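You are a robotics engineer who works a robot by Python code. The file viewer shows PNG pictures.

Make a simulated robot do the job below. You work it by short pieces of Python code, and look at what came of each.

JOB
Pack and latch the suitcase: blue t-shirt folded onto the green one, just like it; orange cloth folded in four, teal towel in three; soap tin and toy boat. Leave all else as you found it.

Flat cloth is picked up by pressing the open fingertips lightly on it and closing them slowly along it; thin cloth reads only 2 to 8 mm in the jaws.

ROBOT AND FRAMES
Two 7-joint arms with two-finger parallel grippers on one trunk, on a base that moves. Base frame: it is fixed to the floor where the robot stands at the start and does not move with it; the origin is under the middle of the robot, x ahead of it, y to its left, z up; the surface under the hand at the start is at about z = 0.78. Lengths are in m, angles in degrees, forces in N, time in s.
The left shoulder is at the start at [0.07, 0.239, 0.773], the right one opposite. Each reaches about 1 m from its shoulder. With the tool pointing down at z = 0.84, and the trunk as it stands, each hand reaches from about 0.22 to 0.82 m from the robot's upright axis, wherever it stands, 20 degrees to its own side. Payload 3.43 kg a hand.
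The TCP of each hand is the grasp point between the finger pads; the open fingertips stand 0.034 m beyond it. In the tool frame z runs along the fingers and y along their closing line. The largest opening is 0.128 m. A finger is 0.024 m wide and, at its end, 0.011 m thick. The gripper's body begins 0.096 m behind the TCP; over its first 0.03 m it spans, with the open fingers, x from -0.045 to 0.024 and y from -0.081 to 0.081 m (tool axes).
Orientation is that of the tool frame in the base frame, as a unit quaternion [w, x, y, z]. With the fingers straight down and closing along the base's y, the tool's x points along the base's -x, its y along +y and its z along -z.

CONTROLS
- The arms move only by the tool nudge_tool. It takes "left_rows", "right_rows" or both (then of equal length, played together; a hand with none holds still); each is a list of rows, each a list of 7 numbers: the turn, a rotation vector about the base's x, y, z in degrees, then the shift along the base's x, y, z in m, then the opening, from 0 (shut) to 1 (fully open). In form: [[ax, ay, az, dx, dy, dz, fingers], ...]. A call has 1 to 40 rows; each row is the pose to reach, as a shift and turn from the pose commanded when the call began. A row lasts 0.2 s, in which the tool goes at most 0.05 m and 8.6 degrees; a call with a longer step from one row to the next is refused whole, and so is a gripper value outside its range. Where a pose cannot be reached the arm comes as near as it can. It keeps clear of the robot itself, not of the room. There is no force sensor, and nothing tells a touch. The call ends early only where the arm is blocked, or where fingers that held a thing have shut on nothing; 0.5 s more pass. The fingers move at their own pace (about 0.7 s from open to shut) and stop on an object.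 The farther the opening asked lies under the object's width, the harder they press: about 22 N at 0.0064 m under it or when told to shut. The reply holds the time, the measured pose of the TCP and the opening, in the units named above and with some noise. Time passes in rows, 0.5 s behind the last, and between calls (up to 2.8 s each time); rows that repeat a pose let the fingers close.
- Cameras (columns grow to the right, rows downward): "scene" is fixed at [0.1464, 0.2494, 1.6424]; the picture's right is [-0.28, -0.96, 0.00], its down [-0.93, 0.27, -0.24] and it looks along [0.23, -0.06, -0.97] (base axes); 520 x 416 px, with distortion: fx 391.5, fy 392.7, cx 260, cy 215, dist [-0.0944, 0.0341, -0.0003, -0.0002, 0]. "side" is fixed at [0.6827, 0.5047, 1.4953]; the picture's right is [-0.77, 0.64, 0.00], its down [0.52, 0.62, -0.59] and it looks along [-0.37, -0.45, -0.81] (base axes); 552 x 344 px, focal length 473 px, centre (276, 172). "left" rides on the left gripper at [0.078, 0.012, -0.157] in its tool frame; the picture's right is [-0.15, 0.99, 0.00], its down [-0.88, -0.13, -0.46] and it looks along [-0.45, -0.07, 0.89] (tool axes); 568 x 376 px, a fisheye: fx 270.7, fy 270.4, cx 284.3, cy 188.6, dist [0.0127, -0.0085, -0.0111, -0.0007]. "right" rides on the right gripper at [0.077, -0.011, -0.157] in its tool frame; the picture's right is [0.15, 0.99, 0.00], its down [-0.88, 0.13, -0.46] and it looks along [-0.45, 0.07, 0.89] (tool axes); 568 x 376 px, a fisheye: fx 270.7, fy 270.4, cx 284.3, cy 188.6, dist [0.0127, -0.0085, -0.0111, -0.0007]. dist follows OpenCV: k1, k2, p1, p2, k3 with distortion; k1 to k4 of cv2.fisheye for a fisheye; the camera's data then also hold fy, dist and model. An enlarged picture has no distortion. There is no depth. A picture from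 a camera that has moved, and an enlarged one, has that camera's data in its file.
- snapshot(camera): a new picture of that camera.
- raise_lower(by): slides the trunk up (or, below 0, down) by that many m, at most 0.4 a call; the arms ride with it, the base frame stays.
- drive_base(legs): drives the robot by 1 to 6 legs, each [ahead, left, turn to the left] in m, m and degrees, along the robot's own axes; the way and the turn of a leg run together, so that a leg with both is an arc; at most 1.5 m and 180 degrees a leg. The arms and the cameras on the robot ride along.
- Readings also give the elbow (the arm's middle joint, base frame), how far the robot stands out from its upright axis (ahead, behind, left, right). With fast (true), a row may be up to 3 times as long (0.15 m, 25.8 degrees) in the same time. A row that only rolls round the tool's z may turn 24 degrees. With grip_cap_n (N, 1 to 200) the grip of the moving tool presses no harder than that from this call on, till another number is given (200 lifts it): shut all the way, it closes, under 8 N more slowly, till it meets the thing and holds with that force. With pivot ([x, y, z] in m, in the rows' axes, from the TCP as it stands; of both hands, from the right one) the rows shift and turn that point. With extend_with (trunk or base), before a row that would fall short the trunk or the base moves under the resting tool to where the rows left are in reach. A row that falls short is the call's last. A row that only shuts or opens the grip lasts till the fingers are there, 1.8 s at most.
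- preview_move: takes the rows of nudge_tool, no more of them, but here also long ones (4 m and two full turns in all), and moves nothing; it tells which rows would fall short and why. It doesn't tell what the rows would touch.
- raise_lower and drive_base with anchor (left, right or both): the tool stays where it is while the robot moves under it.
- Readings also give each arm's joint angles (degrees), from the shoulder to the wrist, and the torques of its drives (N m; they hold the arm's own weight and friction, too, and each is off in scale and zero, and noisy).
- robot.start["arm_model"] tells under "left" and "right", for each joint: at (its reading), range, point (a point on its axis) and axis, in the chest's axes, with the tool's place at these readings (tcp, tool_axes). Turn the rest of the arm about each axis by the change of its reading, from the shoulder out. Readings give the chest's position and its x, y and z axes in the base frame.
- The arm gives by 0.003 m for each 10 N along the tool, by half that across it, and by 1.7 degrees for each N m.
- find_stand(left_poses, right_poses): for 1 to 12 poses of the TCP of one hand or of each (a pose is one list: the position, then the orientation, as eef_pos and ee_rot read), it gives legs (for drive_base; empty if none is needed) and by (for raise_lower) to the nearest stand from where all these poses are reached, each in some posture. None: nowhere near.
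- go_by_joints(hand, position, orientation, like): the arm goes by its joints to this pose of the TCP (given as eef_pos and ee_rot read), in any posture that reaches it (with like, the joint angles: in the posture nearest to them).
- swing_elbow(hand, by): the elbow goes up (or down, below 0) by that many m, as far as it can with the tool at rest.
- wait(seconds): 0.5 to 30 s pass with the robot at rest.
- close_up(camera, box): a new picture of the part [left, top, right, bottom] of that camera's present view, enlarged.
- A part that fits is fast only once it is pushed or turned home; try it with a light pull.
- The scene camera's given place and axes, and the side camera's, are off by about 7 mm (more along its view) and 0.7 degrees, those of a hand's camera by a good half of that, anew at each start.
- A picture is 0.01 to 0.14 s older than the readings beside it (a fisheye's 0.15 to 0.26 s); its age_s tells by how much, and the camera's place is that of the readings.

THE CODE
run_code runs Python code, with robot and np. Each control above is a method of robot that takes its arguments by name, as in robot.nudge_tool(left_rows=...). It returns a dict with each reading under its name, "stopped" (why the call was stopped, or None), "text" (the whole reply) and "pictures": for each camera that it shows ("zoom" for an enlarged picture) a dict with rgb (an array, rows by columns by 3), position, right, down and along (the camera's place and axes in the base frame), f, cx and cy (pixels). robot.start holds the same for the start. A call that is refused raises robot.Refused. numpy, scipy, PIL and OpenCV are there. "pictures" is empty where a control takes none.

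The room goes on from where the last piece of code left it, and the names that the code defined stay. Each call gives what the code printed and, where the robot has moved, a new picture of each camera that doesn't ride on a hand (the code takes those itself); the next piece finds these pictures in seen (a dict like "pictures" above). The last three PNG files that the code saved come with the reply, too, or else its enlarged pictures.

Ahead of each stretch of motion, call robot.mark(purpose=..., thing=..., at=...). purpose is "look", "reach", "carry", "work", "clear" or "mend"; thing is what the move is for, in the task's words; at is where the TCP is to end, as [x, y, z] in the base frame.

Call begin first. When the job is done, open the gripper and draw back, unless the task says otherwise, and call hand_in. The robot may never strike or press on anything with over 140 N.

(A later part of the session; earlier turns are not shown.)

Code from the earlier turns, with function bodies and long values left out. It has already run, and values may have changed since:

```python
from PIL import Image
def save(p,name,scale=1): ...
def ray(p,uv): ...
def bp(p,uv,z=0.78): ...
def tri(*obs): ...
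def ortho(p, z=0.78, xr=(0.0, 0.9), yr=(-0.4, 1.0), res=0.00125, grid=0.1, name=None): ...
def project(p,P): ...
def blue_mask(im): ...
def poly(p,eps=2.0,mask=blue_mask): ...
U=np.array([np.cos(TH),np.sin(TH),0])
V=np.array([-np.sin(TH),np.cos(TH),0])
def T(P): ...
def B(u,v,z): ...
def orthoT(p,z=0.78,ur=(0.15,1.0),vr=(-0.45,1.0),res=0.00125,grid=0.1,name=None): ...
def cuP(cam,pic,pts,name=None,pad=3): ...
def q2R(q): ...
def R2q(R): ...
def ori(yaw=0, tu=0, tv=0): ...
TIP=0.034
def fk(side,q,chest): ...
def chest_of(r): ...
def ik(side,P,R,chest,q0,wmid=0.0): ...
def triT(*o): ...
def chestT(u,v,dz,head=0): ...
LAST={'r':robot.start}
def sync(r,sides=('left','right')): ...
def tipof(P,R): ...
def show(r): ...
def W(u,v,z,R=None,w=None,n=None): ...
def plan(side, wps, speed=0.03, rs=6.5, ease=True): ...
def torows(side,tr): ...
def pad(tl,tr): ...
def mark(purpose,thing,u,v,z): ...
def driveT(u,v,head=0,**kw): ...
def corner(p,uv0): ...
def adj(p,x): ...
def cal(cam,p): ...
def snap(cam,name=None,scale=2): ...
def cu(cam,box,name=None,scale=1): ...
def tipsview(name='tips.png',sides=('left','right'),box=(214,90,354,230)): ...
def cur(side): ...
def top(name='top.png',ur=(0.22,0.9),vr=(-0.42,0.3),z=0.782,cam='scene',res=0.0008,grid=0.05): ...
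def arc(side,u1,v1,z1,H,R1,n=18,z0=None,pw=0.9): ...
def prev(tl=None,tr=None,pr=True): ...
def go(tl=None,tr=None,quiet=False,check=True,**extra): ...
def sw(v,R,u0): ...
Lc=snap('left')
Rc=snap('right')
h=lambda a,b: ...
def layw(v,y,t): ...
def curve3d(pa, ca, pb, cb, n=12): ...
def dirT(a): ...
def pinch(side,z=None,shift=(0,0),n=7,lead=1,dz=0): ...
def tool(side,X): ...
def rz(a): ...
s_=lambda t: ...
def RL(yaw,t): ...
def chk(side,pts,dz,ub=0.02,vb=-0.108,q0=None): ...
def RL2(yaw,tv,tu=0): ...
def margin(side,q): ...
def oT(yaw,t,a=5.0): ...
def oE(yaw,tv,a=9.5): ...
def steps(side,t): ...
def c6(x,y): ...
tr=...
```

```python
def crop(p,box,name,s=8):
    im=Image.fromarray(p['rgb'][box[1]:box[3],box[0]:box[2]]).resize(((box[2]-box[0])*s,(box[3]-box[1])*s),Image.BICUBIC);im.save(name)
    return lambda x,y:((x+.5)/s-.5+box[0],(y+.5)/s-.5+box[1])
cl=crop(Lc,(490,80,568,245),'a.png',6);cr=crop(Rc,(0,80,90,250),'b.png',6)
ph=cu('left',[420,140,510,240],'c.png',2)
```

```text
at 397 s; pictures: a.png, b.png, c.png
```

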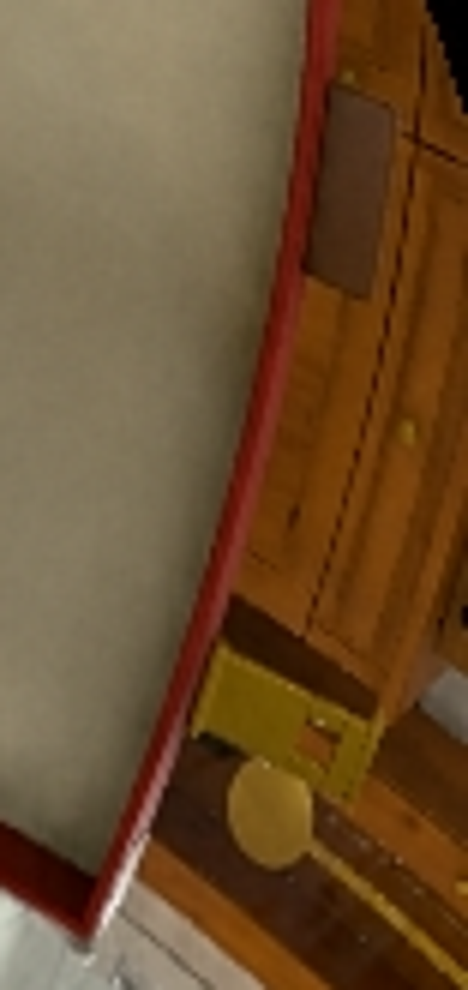

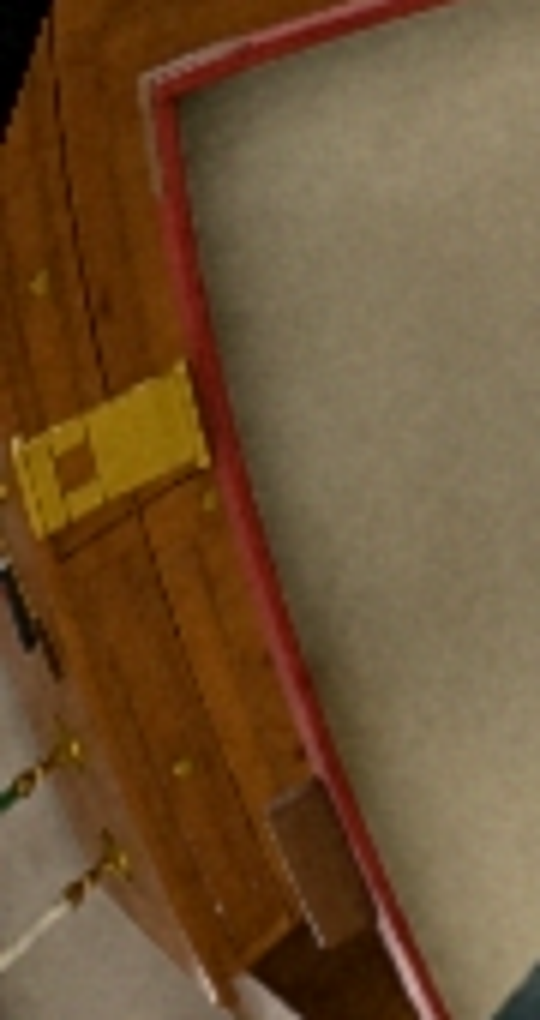

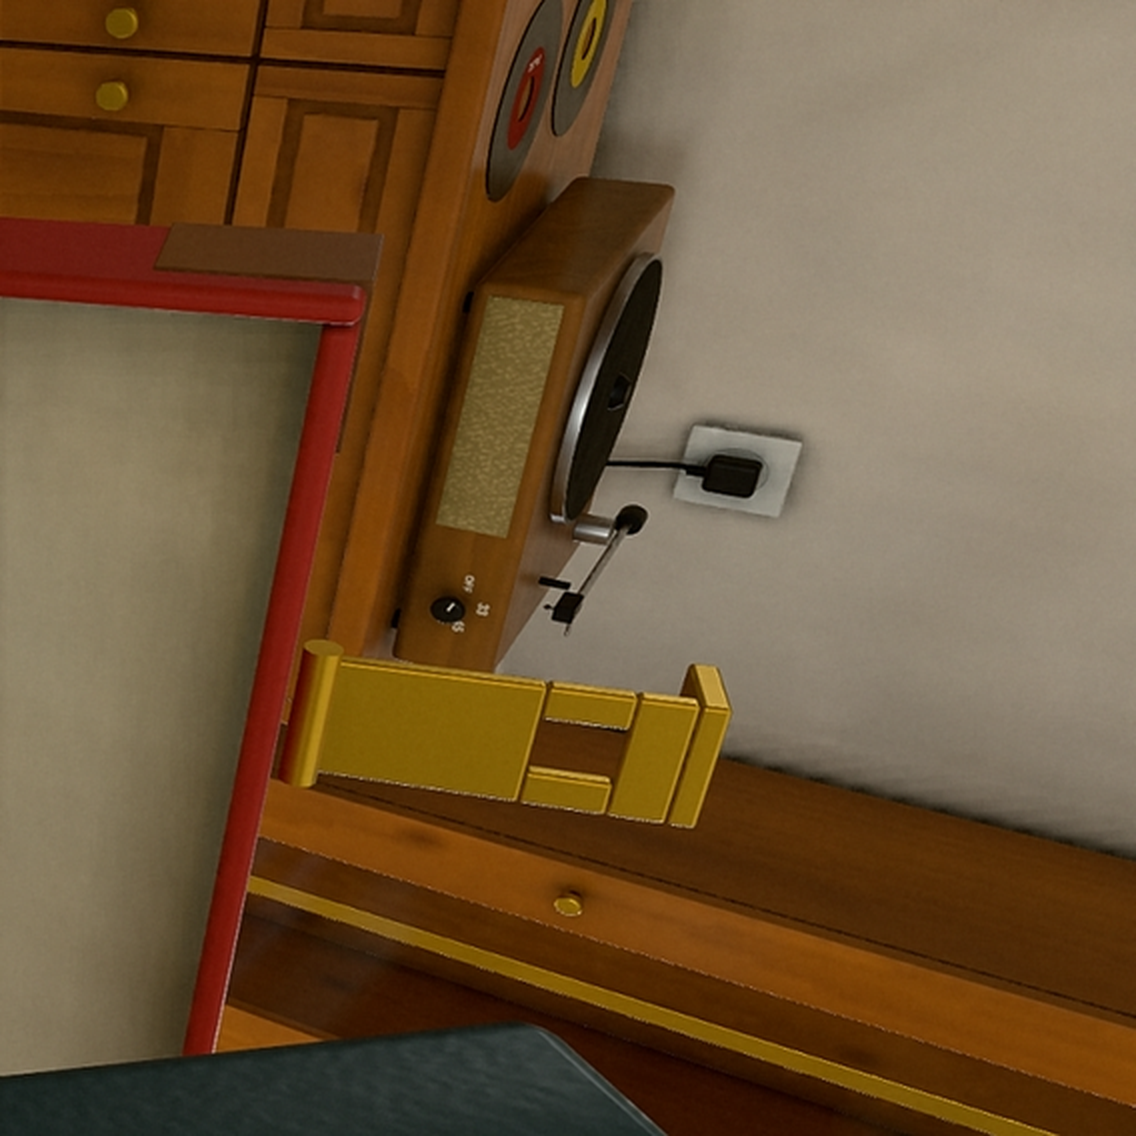

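```python
for nm,a,b in (('tab outer L',(396,108),(324,946)),('tab outer R',(369,296),(270,812)),('tab root L',(332,85),(375,915)),('tab root R',(304,268),(316,785)),
               ('hasp root L',(222,645),(207,466)),('hasp root R',(194,736),(184,365)),('hasp tip L',(381,715),(45,535)),('hasp tip R',(347,797),(17,440)),('lid corner',(90,940),(152,90))):
    print(nm,triT((Lc,cl(*a)),(Rc,cr(*b))))
```

```text
tab outer L (array([0.938 , 0.5131, 1.1828]), [0.0013, 0.0013])
tab outer R (array([0.9388, 0.465 , 1.1817]), [0.0005, 0.0005])
tab root L (array([0.9317, 0.5124, 1.1641]), [0.0009, 0.0009])
tab root R (array([0.9339, 0.4648, 1.1637]), [0.0021, 0.0021])
hasp root L (array([0.9292, 0.3619, 1.168 ]), [0.0008, 0.0008])
hasp root R (array([0.9284, 0.3339, 1.1685]), [0.0, 0.0])
hasp tip L (array([0.9532, 0.3616, 1.2168]), [0.0003, 0.0003])
hasp tip R (array([0.9534, 0.3348, 1.2168]), [0.0008, 0.0008])
lid corner (array([0.9192, 0.2631, 1.1662]), [0.0012, 0.0012])
at 397 s; pictures: none, as the robot has not moved
```

```python
HU,HZ=0.852,0.861
def lidpt(th,r,t,H=None):
    H=H or (HU,HZ);a=np.radians(th)
    return np.array([H[0]-r*np.cos(a)+t*np.sin(a),H[1]+r*np.sin(a)+t*np.cos(a)])
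def tabpose(th,pitch,r=0.329,t=0.016,back=0.008,v=0.489,yaw=0):
    p=lidpt(th,r,t);d=np.array([np.sin(np.radians(pitch)),-np.cos(np.radians(pitch))]);q=p+back*d
    return (q[0],v,q[1],ori(yaw,0,-pitch))
print(lidpt(102.4,0.329,0.016))
q=LAST['r']['right_joint angles']
for th,pi in ((102.4,45),(80,45),(60,47),(40,50),(20,52),(0,52)):
    u,v,z,R=tabpose(th,pi);q,e=ik('right',B(u,v,z)-TIP*R.apply([0,0,1]),R,chest_of(LAST['r']),q,wmid=1);pts=fk('right',q,chest_of(LAST['r']))[2]
    print(th,np.round([u,z],3),q,e,'elbow',T(pts[3]),'wrist',T(pts[5]))
```

```text
[0.93827468 1.17888941]
102.4 [0.944 1.173] [109.5   0.3 -89.7  48.9  70.3 -73.3  51. ] 0.0 elbow [0.5184 0.2601 1.2811] wrist [0.753  0.489  1.3646]
80 [0.816 1.182] [116.   11.1 -91.9  83.3  72.1 -82.2  73.4] 0.0 elbow [0.4978 0.1794 1.324 ] wrist [0.6257 0.4887 1.3728]
60 [0.707 1.148] [121.1  14.7 -95.7 107.7  72.2 -85.2  94.1] 0.0 elbow [0.4772 0.1528 1.3535] wrist [0.5095 0.4888 1.3329]
40 [0.616 1.08 ] [ 122.7   11.5 -101.1  127.1   67.6  -88.7  117.2] 0.0 elbow [0.4759 0.1761 1.3629] wrist [0.4099 0.489  1.2531]
20 [0.555 0.984] [ 116.8    1.9 -109.   138.6   58.6  -96.3  138.7] 0.0 elbow [0.5023 0.2465 1.3219] wrist [0.3414 0.4891 1.1498]
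0 [0.529 0.872] [ 100.3   -3.9 -118.7  138.8   44.6 -106.7  146.4] 0.0 elbow [0.5361 0.2873 1.1985] wrist [0.3168 0.4889 1.0384]
at 397 s; pictures: none, as the robot has not moved
```

```python
mark('clear','toy boat',0.73,0.61,0.91)
tr=plan('right',[W(0.735,0.618,0.8065,n=1),W(0.735,0.618,0.8065,w=0.034,n=1),W(0.735,0.618,0.812,w=0.046,n=2),W(0.733,0.615,0.89,n=3)])
r=go(None,tr,quiet=True)
pB=snap('right','a.png')
u,v,z,R=tabpose(102.4,45,back=-0.062)
mark('reach','suitcase lid',0.944,0.489,1.173)
tr=plan('right',[W(0.735,0.56,1.0,ori(65,0,-15),w=0.06,n=6),W(0.79,0.50,1.17,ori(20,0,-37),w=0.075,n=8),W(u,v,z,R,n=5)])
print(steps('right',tr))
r=go(None,tr)
pT=snap('right','b.png');pL=snap('left','c.png')
```

```text
6.2297187338941455
left tip [0.6698 0.7727 1.0996] err mm [-0.1  2.7 -0.4] deg 0.2 w 0.0498 q [125.4, 60.0, -104.0, 127.0, 74.9, -76.8, -20.3] tq [16.53, -9.41, 9.34, -3.55, -0.56, 0.33, 0.09]
right tip [0.8945 0.4902 1.2231] err mm [0.1 1.3 0.4] deg 0.2 w 0.0753 q [119.1, 3.8, -97.4, 59.4, 80.3, -74.6, 57.7] tq [28.12, 3.03, 6.6, -3.13, -0.82, 0.43, -0.13]
base [0.041 0.474] -0.3 chest z 1.137 t 404.6
at 405 s; pictures: scene, side, a.png, b.png, c.png
```

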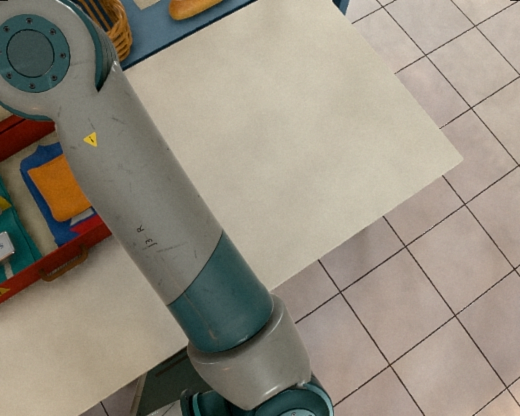

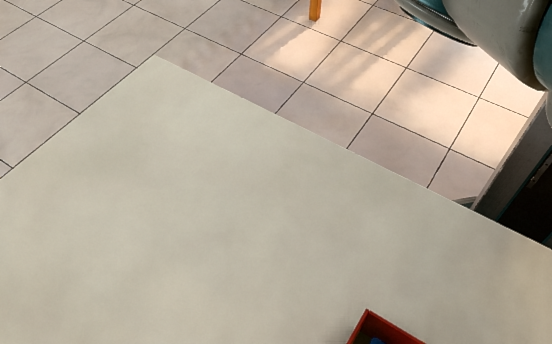

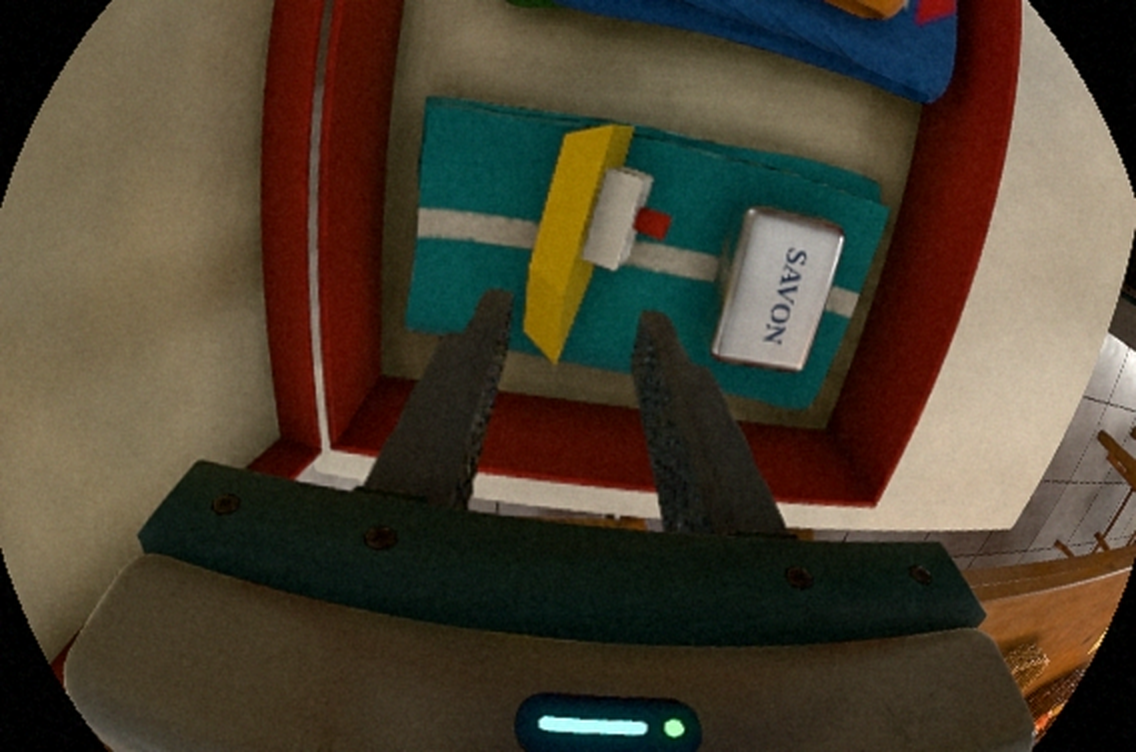

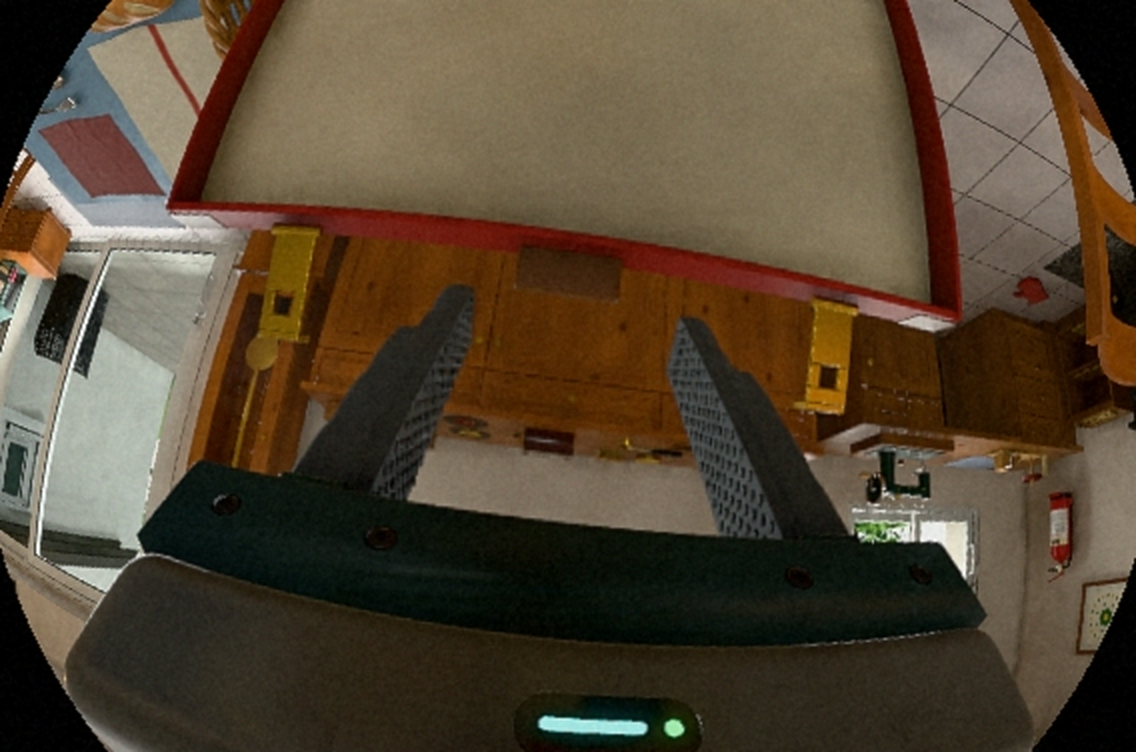

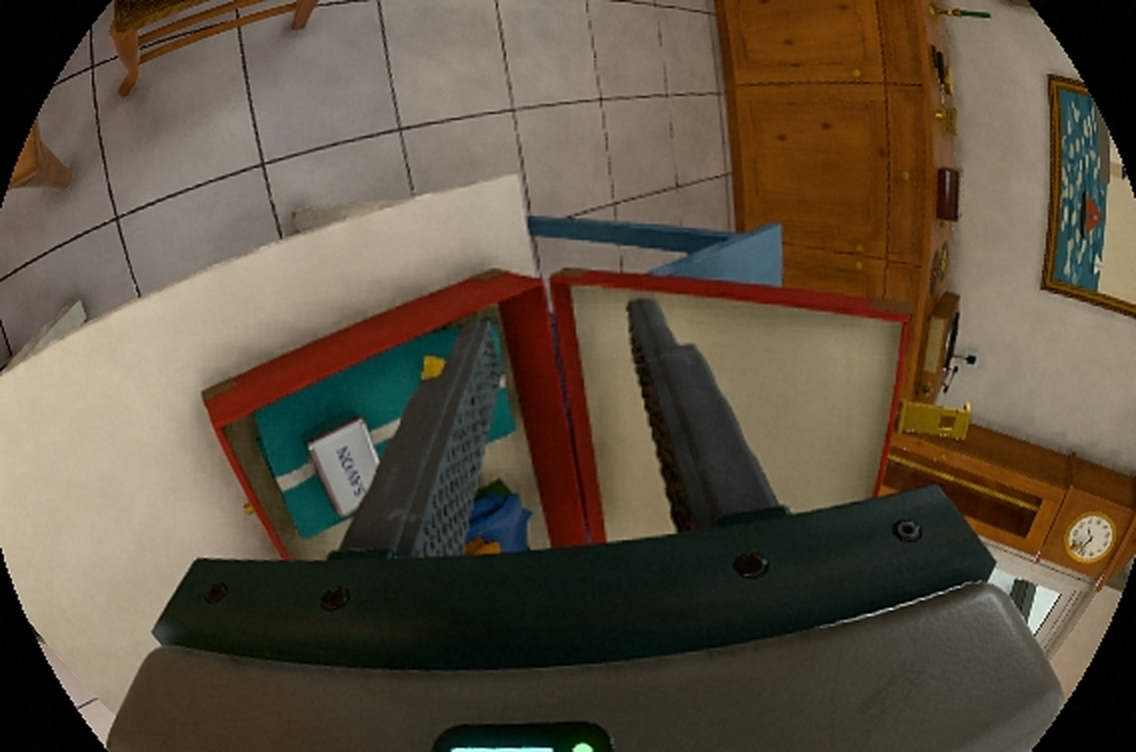

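```python
pt=cu('right',[244,95,334,175],'a.png',2)
pg=cu('left',[225,115,315,195],'b.png',2)
pc=cu('right',[390,120,500,220],'c.png',2)
```

```text
at 405 s; pictures: a.png, b.png, c.png
```

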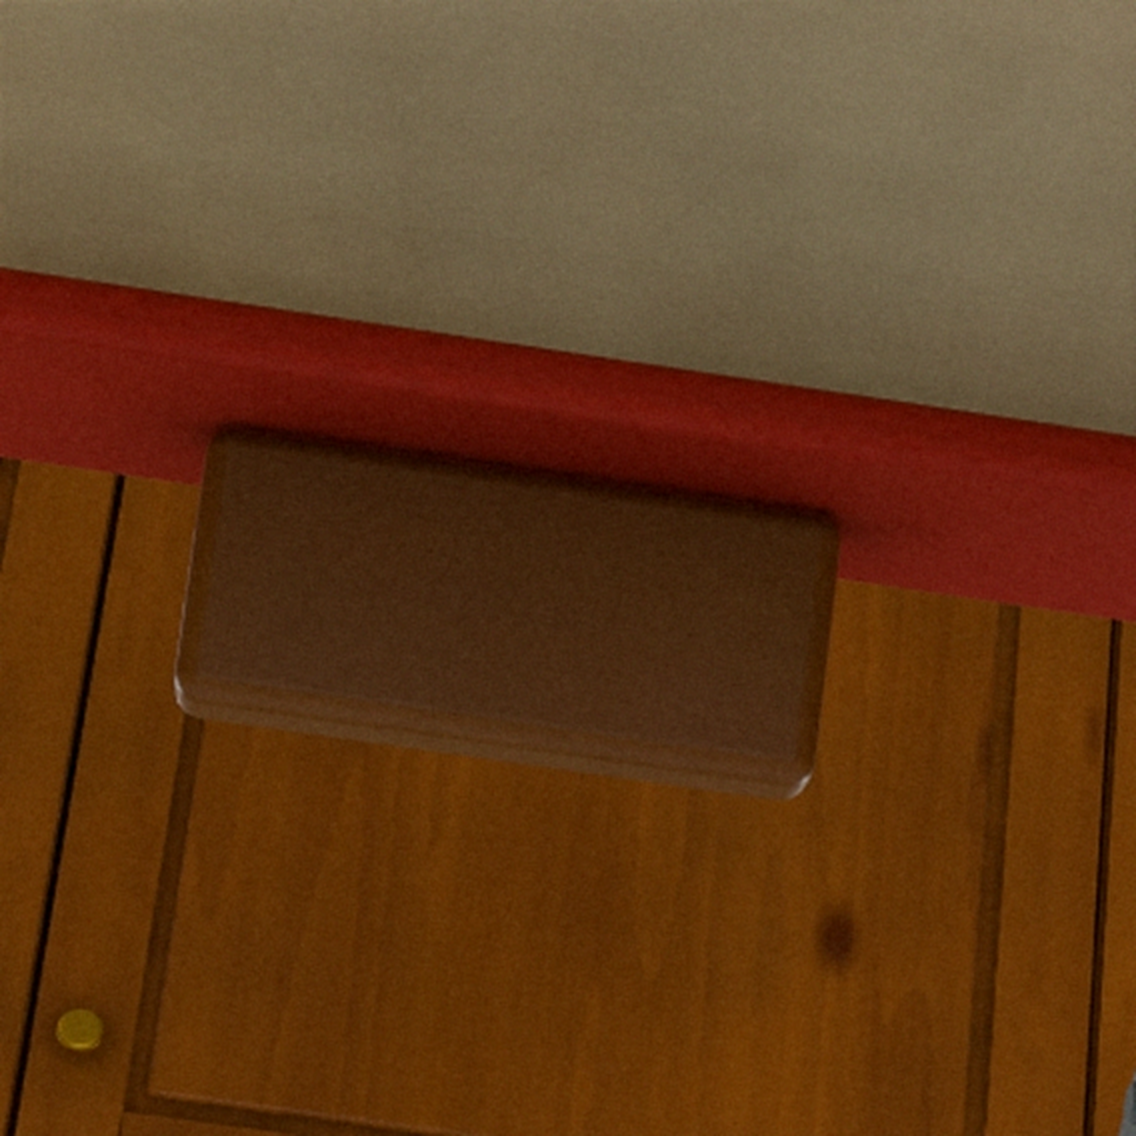

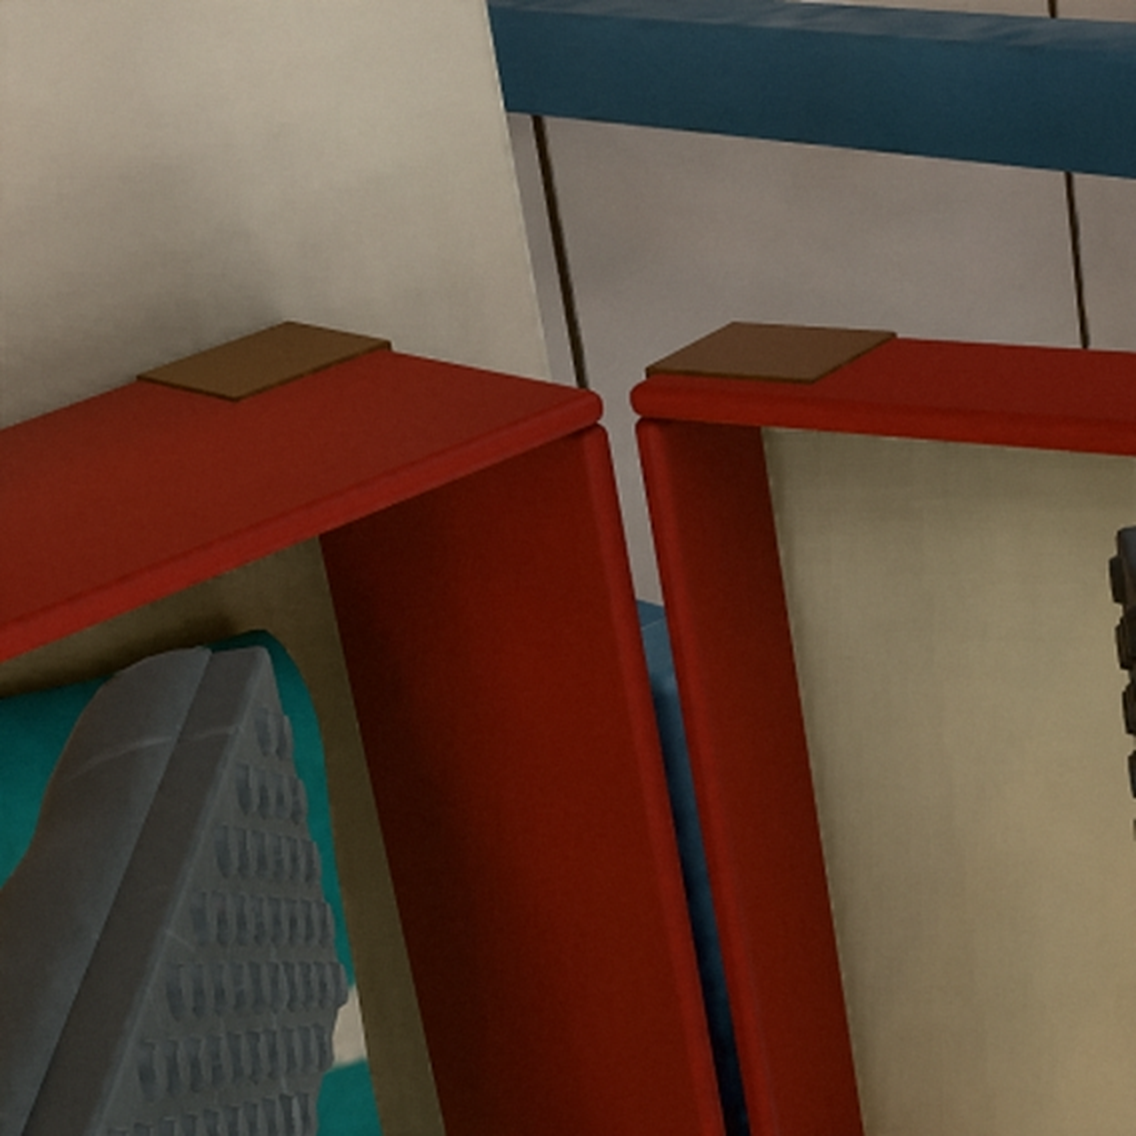

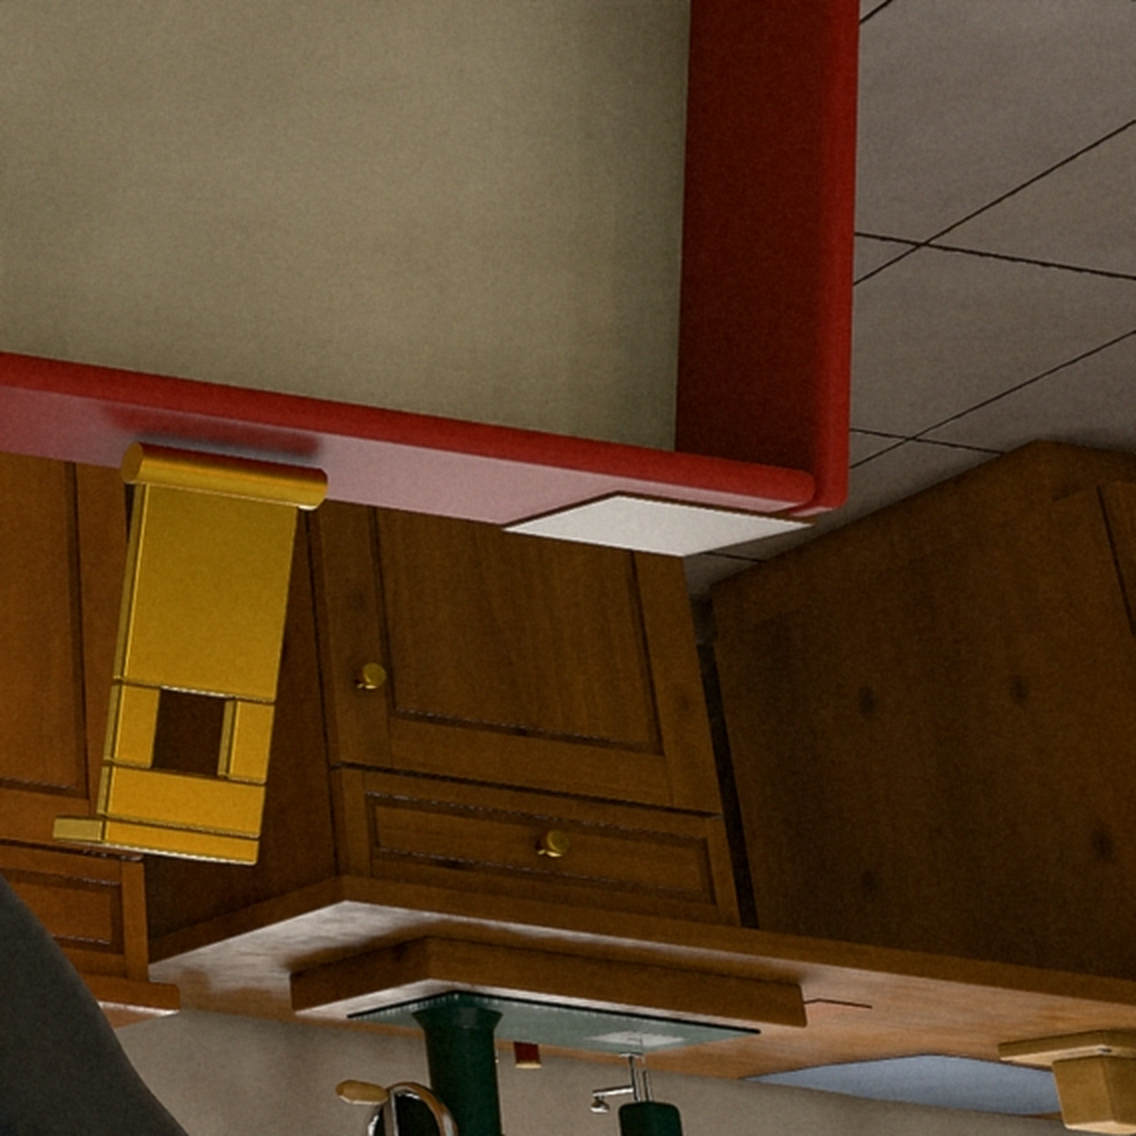

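```python
ph=cu('left',[420,140,510,240],'c.png',2)
print('lid corner',triT((pc,h(845,500)),(ph,h(360,300))))
print('hasp hinge L',triT((pc,h(322,490)),(ph,h(319,661))),'R',triT((pc,h(131,465)),(ph,h(293,792))))
print('hasp tip L',triT((pc,h(256,862)),(ph,h(727,722))))
print('tab outer L',triT((pt,h(812,775)),(Lc,cl(396,108)),(Rc,cr(324,946))))
print('tab outer R',triT((pt,h(176,690)),(Lc,cl(369,296)),(Rc,cr(270,812))))
def onv(p,px,v):
    a=T(np.array(p['position'],float));b=T(bp(p,px,a[2]-0.1));return a+(b-a)*(v-a[1])/(b[1]-a[1])
def ray(p,px):
    a=np.array(p['position'],float);return a
print('case back corner',triT((pg,h(597,408)),(pB,h(329,450))))
print('lid back corner',triT((pg,h(637,400)),(pB,h(319,452))))
print('case front corner',triT((pL,h(213,425)),(pB,h(878,503))))
for nm,px in (('tab root R',(212,428)),('tab root L',(838,512)),('tab outer R',(176,690)),('tab outer L',(812,775))):
    print(nm,onv(pt,h(*px),0.4645 if nm[-1]=='R' else 0.5135))
```

```text
lid corner (array([0.9165, 0.7126, 1.1659]), [0.0007, 0.0007])
hasp hinge L (array([0.9271, 0.6408, 1.1693]), [0.0017, 0.0017]) R (array([0.9278, 0.6121, 1.1693]), [0.0017, 0.0017])
hasp tip L (array([0.9443, 0.6382, 1.2223]), [0.0012, 0.0012])
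tab outer L (array([0.9383, 0.513 , 1.183 ]), [0.0006, 0.0015, 0.0011])
tab outer R (array([0.9385, 0.4639, 1.1824]), [0.0022, 0.0016, 0.0007])
case back corner (array([0.6748, 0.7099, 1.1818]), [0.1968, 0.1968])
lid back corner (array([0.6748, 0.7099, 1.1818]), [0.1968, 0.1968])
case front corner (array([0.6748, 0.7099, 1.1818]), [0.1968, 0.1968])
Traceback (most recent call last):
  File "code143", line 16, in <module>
    print(nm,onv(pt,h(*px),0.4645 if nm[-1]=='R' else 0.5135))
             ~~~^^^^^^^^^^^^^^^^^^^^^^^^^^^^^^^^^^^^^^^^^^^^^
  File "code143", line 9, in onv
    a=T(np.array(p['position'],float));b=T(bp(p,px,a[2]-0.1));return a+(b-a)*(v-a[1])/(b[1]-a[1])
                                           ~~^^^^^^^^^^^^^^^
  File "code2", line 42, in bp
    d=ray(p,uv);o=np.array(p['position']);t=(z-o[2])/d[:,2]
                                                     ~^^^^^
IndexError: too many indices for array: array is 1-dimensional, but 2 were indexed
at 405 s; pictures: c.png
```

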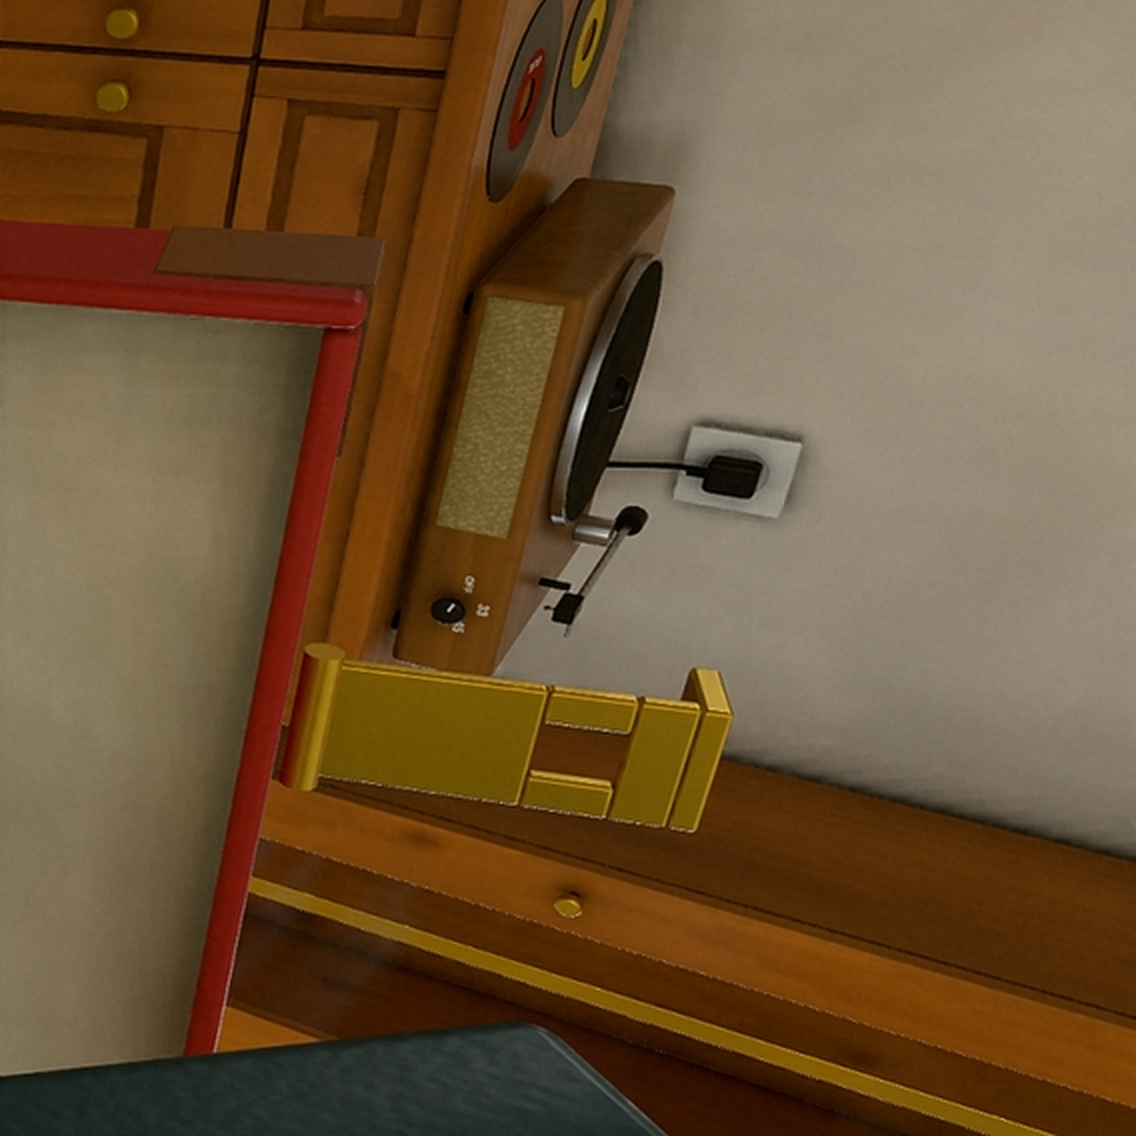

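```python
import linecache
src=''.join(linecache.getlines('code2'));exec(src[src.index('def ray'):src.index('def bp')],globals())
def onv(p,px,v):
    a=T(np.array(p['position'],float));d=np.array([ray(p,px)[0]@U,ray(p,px)[0]@V,ray(p,px)[0][2]]);return (a+d*(v-a[1])/d[1]).round(4)
def onu(p,px,u):
    a=T(np.array(p['position'],float));d=np.array([ray(p,px)[0]@U,ray(p,px)[0]@V,ray(p,px)[0][2]]);return (a+d*(u-a[0])/d[0]).round(4)
print('case back corner',triT((pg,h(597,408)),(pB,h(329,450))))
print('lid back corner',triT((pg,h(637,400)),(pB,h(319,452))))
print('case front corner',triT((pL,h(213,425)),(pB,h(878,503))))
for nm,px,u in (('tab root R',(212,428),0.9325),('tab root L',(838,512),0.9325),('tab outer R',(176,690),0.938),('tab outer L',(812,775),0.938)):
    print(nm,onu(pt,h(*px),u))
```

```text
case back corner (array([0.8456, 0.7103, 0.8605]), [0.0011, 0.0011])
lid back corner (array([0.8504, 0.7104, 0.8638]), [0.0008, 0.0008])
case front corner (array([0.534 , 0.7086, 0.8571]), [0.0026, 0.0026])
tab root R [0.9325 0.4622 1.1638]
tab root L [0.9325 0.5122 1.1632]
tab outer R [0.938  0.4621 1.1841]
tab outer L [0.938  0.5127 1.1837]
at 405 s; pictures: none, as the robot has not moved
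```

```python
HU,HZ=0.8477,0.8622
def tp(th,pitch,**k): return tabpose(th,pitch,r=0.329,t=0.022,v=0.4870,**k)
u,v,z,R=tp(102.3,45);print(u,v,z)
tr=plan('right',[W(u-0.02,v,z+0.02,R,w=0.07,n=2),W(u,v,z,R,n=3)])
r=go(None,tr)
pt=cu('right',[214,100,364,220],'a.png',2)
```

```text
0.9449388539715354 0.487 1.1733044712416598
left tip [0.67   0.7728 1.0994] err mm [ 0.1  2.8 -0.6] deg 0.2 w 0.0498 q [125.3, 60.1, -104.0, 127.0, 74.8, -76.7, -20.3] tq [16.26, -8.85, 9.41, -3.58, -0.57, 0.33, 0.06]
right tip [0.9448 0.4883 1.1737] err mm [-0.1  1.4  0.5] deg 0.2 w 0.0705 q [113.6, 0.3, -99.1, 49.5, 79.0, -69.2, 52.6] tq [29.62, 1.7, 5.92, -3.71, -0.54, 0.51, -0.18]
base [0.041 0.474] -0.3 chest z 1.1376 t 406.0
at 406 s; pictures: scene, side, a.png
```

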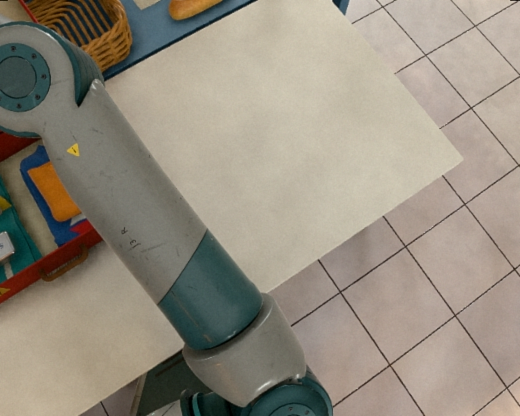

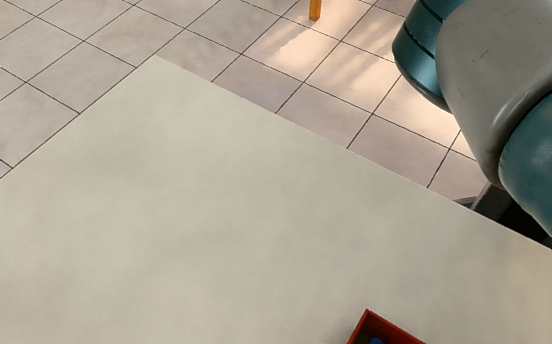

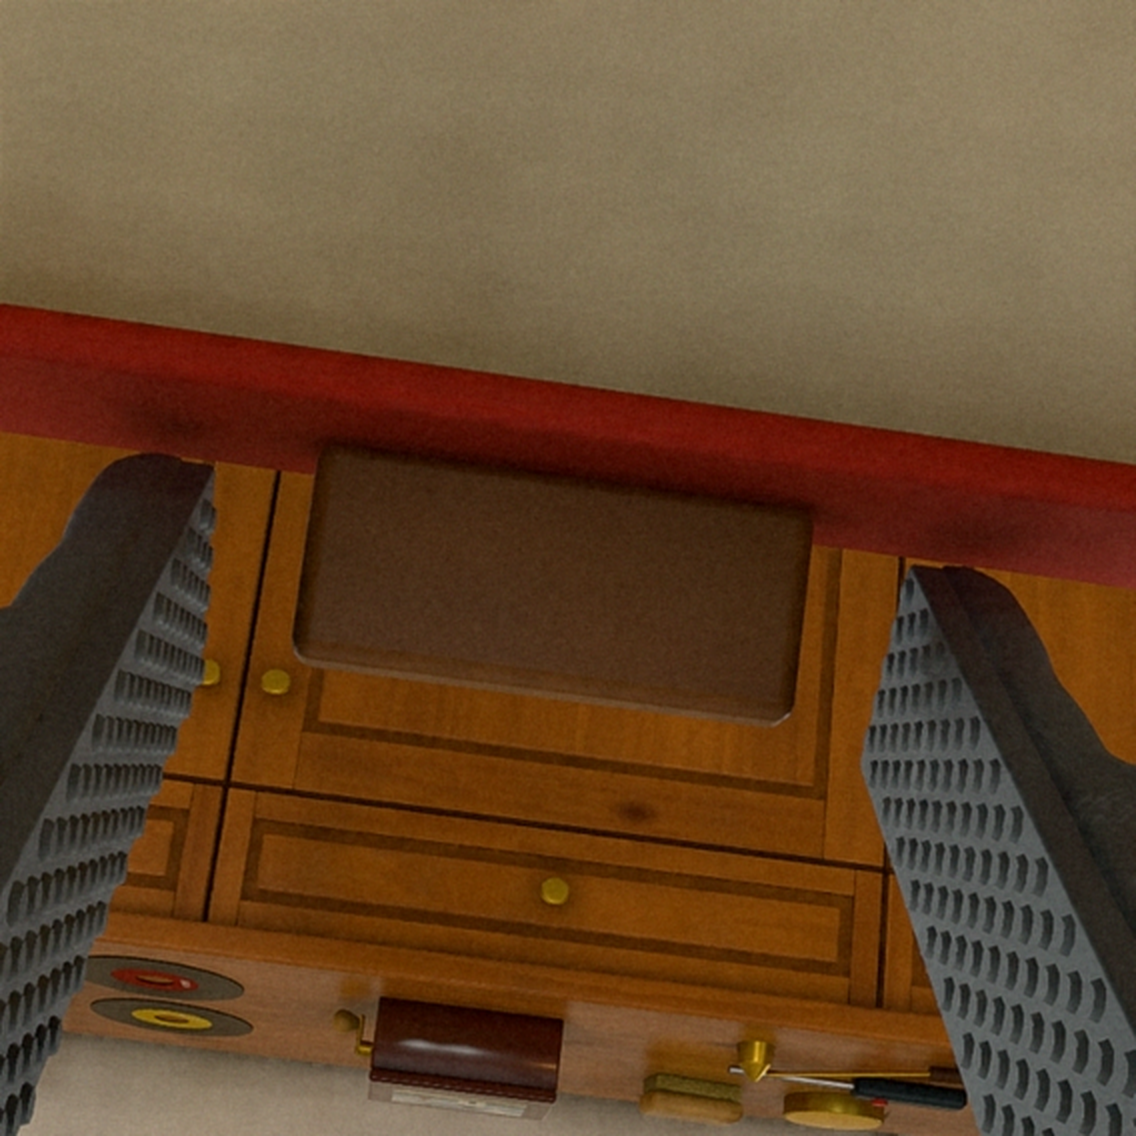

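```python
tr=plan('right',[W(u,v,z,w=0.0,n=1),W(u,v,z,n=2)])
r=go(None,tr,grip_cap_n=25)
pt=cu('right',[214,100,364,220],'a.png',1)
def lidarc(th0,th1,p0,p1,n,f=0.0):
    out=[]
    for i in range(1,n+1):
        s=0.4*i/n+0.6*s_(i/n);u,v,z,R=tp(th0+(th1-th0)*s,p0+(p1-p0)*s);out.append((B(u,v,z)-TIP*R.apply([0,0,1]),R,f))
    return out
if 0.04<r['right_gripper_width']<0.055:
    mark('work','suitcase lid',0.529,0.487,0.878)
    r=go(None,lidarc(102.3,62,45,47,11))
    pt=snap('right','b.png');pL=snap('left','c.png')
```

```text
left tip [0.67   0.7727 1.0995] err mm [ 0.1  2.7 -0.5] deg 0.2 w 0.0498 q [125.3, 60.1, -104.0, 127.0, 74.8, -76.7, -20.3] tq [16.14, -8.65, 9.4, -3.67, -0.58, 0.32, 0.08]
right tip [0.9449 0.4881 1.1736] err mm [-0.   1.3  0.4] deg 0.3 w 0.0498 q [113.6, 0.3, -99.2, 49.4, 78.9, -69.2, 52.5] tq [29.94, 1.86, 7.02, -2.82, -0.32, 0.37, -0.17]
base [0.041 0.474] -0.3 chest z 1.1376 t 407.2
left tip [0.6705 0.7727 1.0994] err mm [ 0.6  2.7 -0.6] deg 0.2 w 0.0498 q [125.4, 60.1, -104.0, 127.0, 74.9, -76.7, -20.4] tq [15.68, -9.33, 9.32, -3.48, -0.68, 0.33, 0.09]
right tip [0.7197 0.4879 1.1559] err mm [ 1.   0.9 -1.8] deg 0.3 w 0.0498 q [124.9, 14.4, -99.6, 105.8, 74.5, -81.0, 93.3] tq [26.14, 0.9, 11.33, -3.82, -1.2, 0.08, -0.23]
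base [0.041  0.4741] -0.3 chest z 1.1368 t 410.0
at 410 s; pictures: scene, side, a.png, b.png, c.png
```

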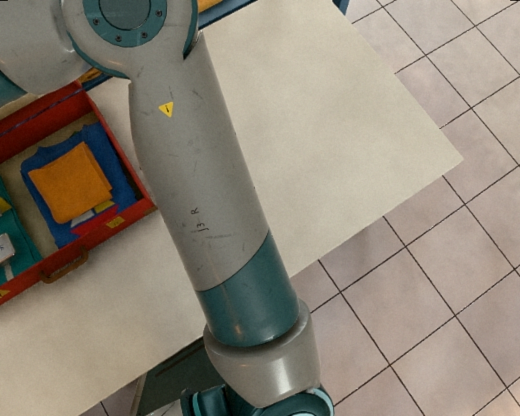

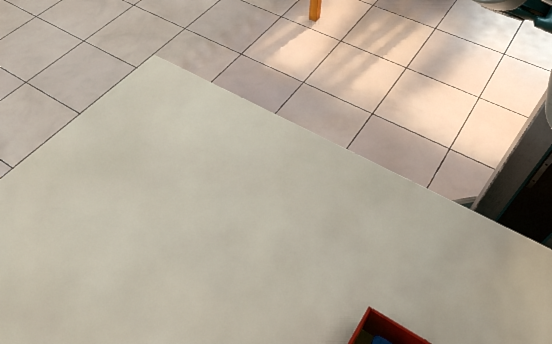

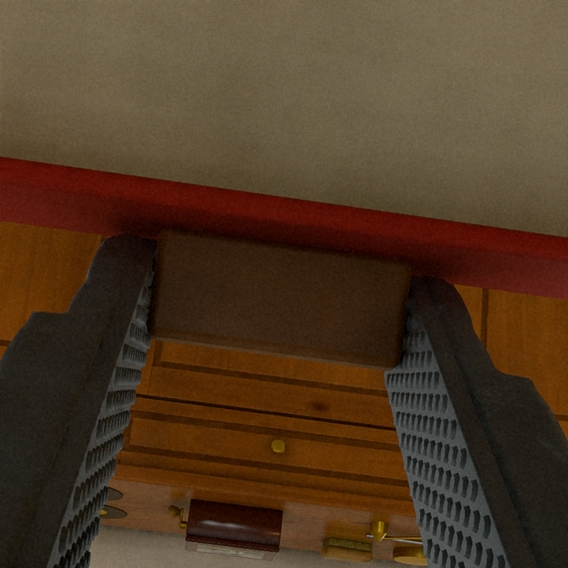

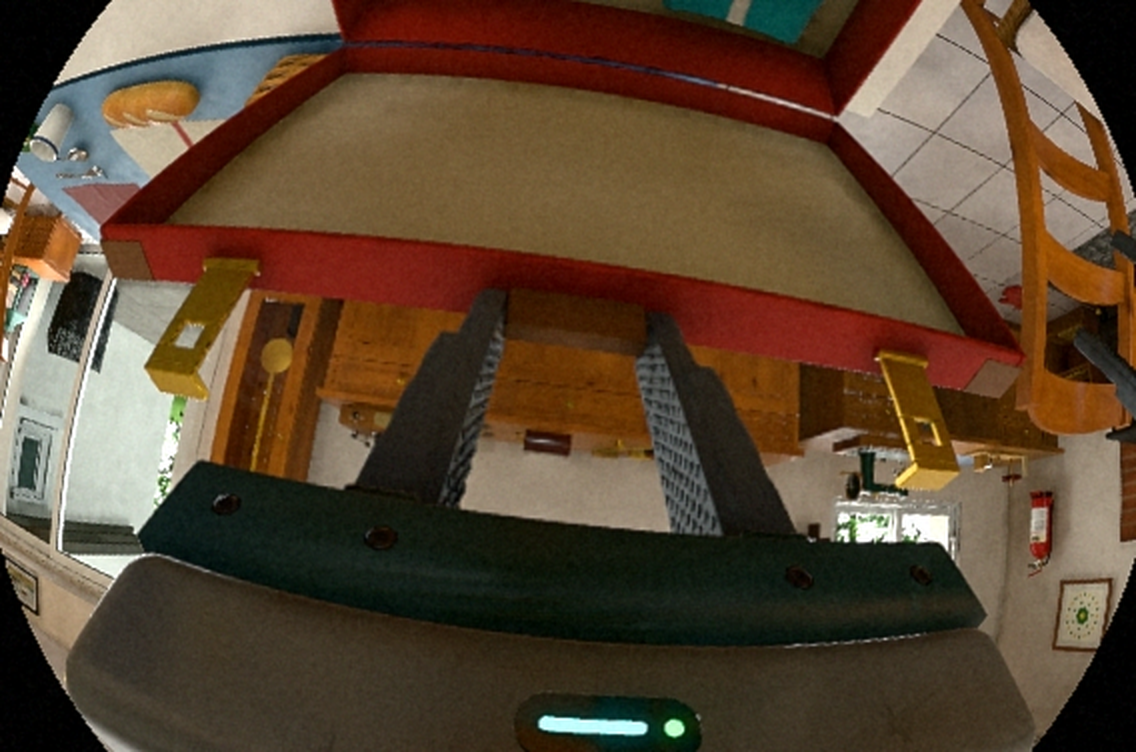

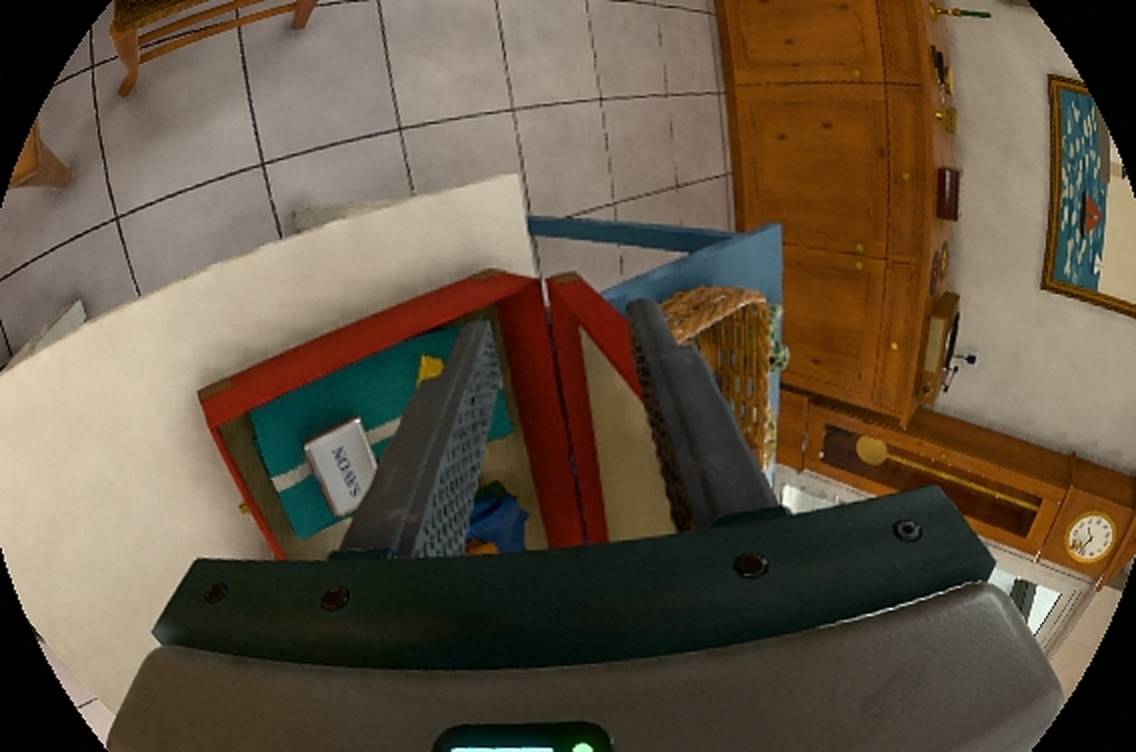

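```python
pt=cu('right',[214,110,364,220],'a.png',2)
print(onv(pL,h(208,425),0.7086),onv(pL,h(213,425),0.7086))
```

```text
[0.5324 0.7086 0.8467] [0.5361 0.7086 0.8513]
at 410 s; pictures: a.png
```

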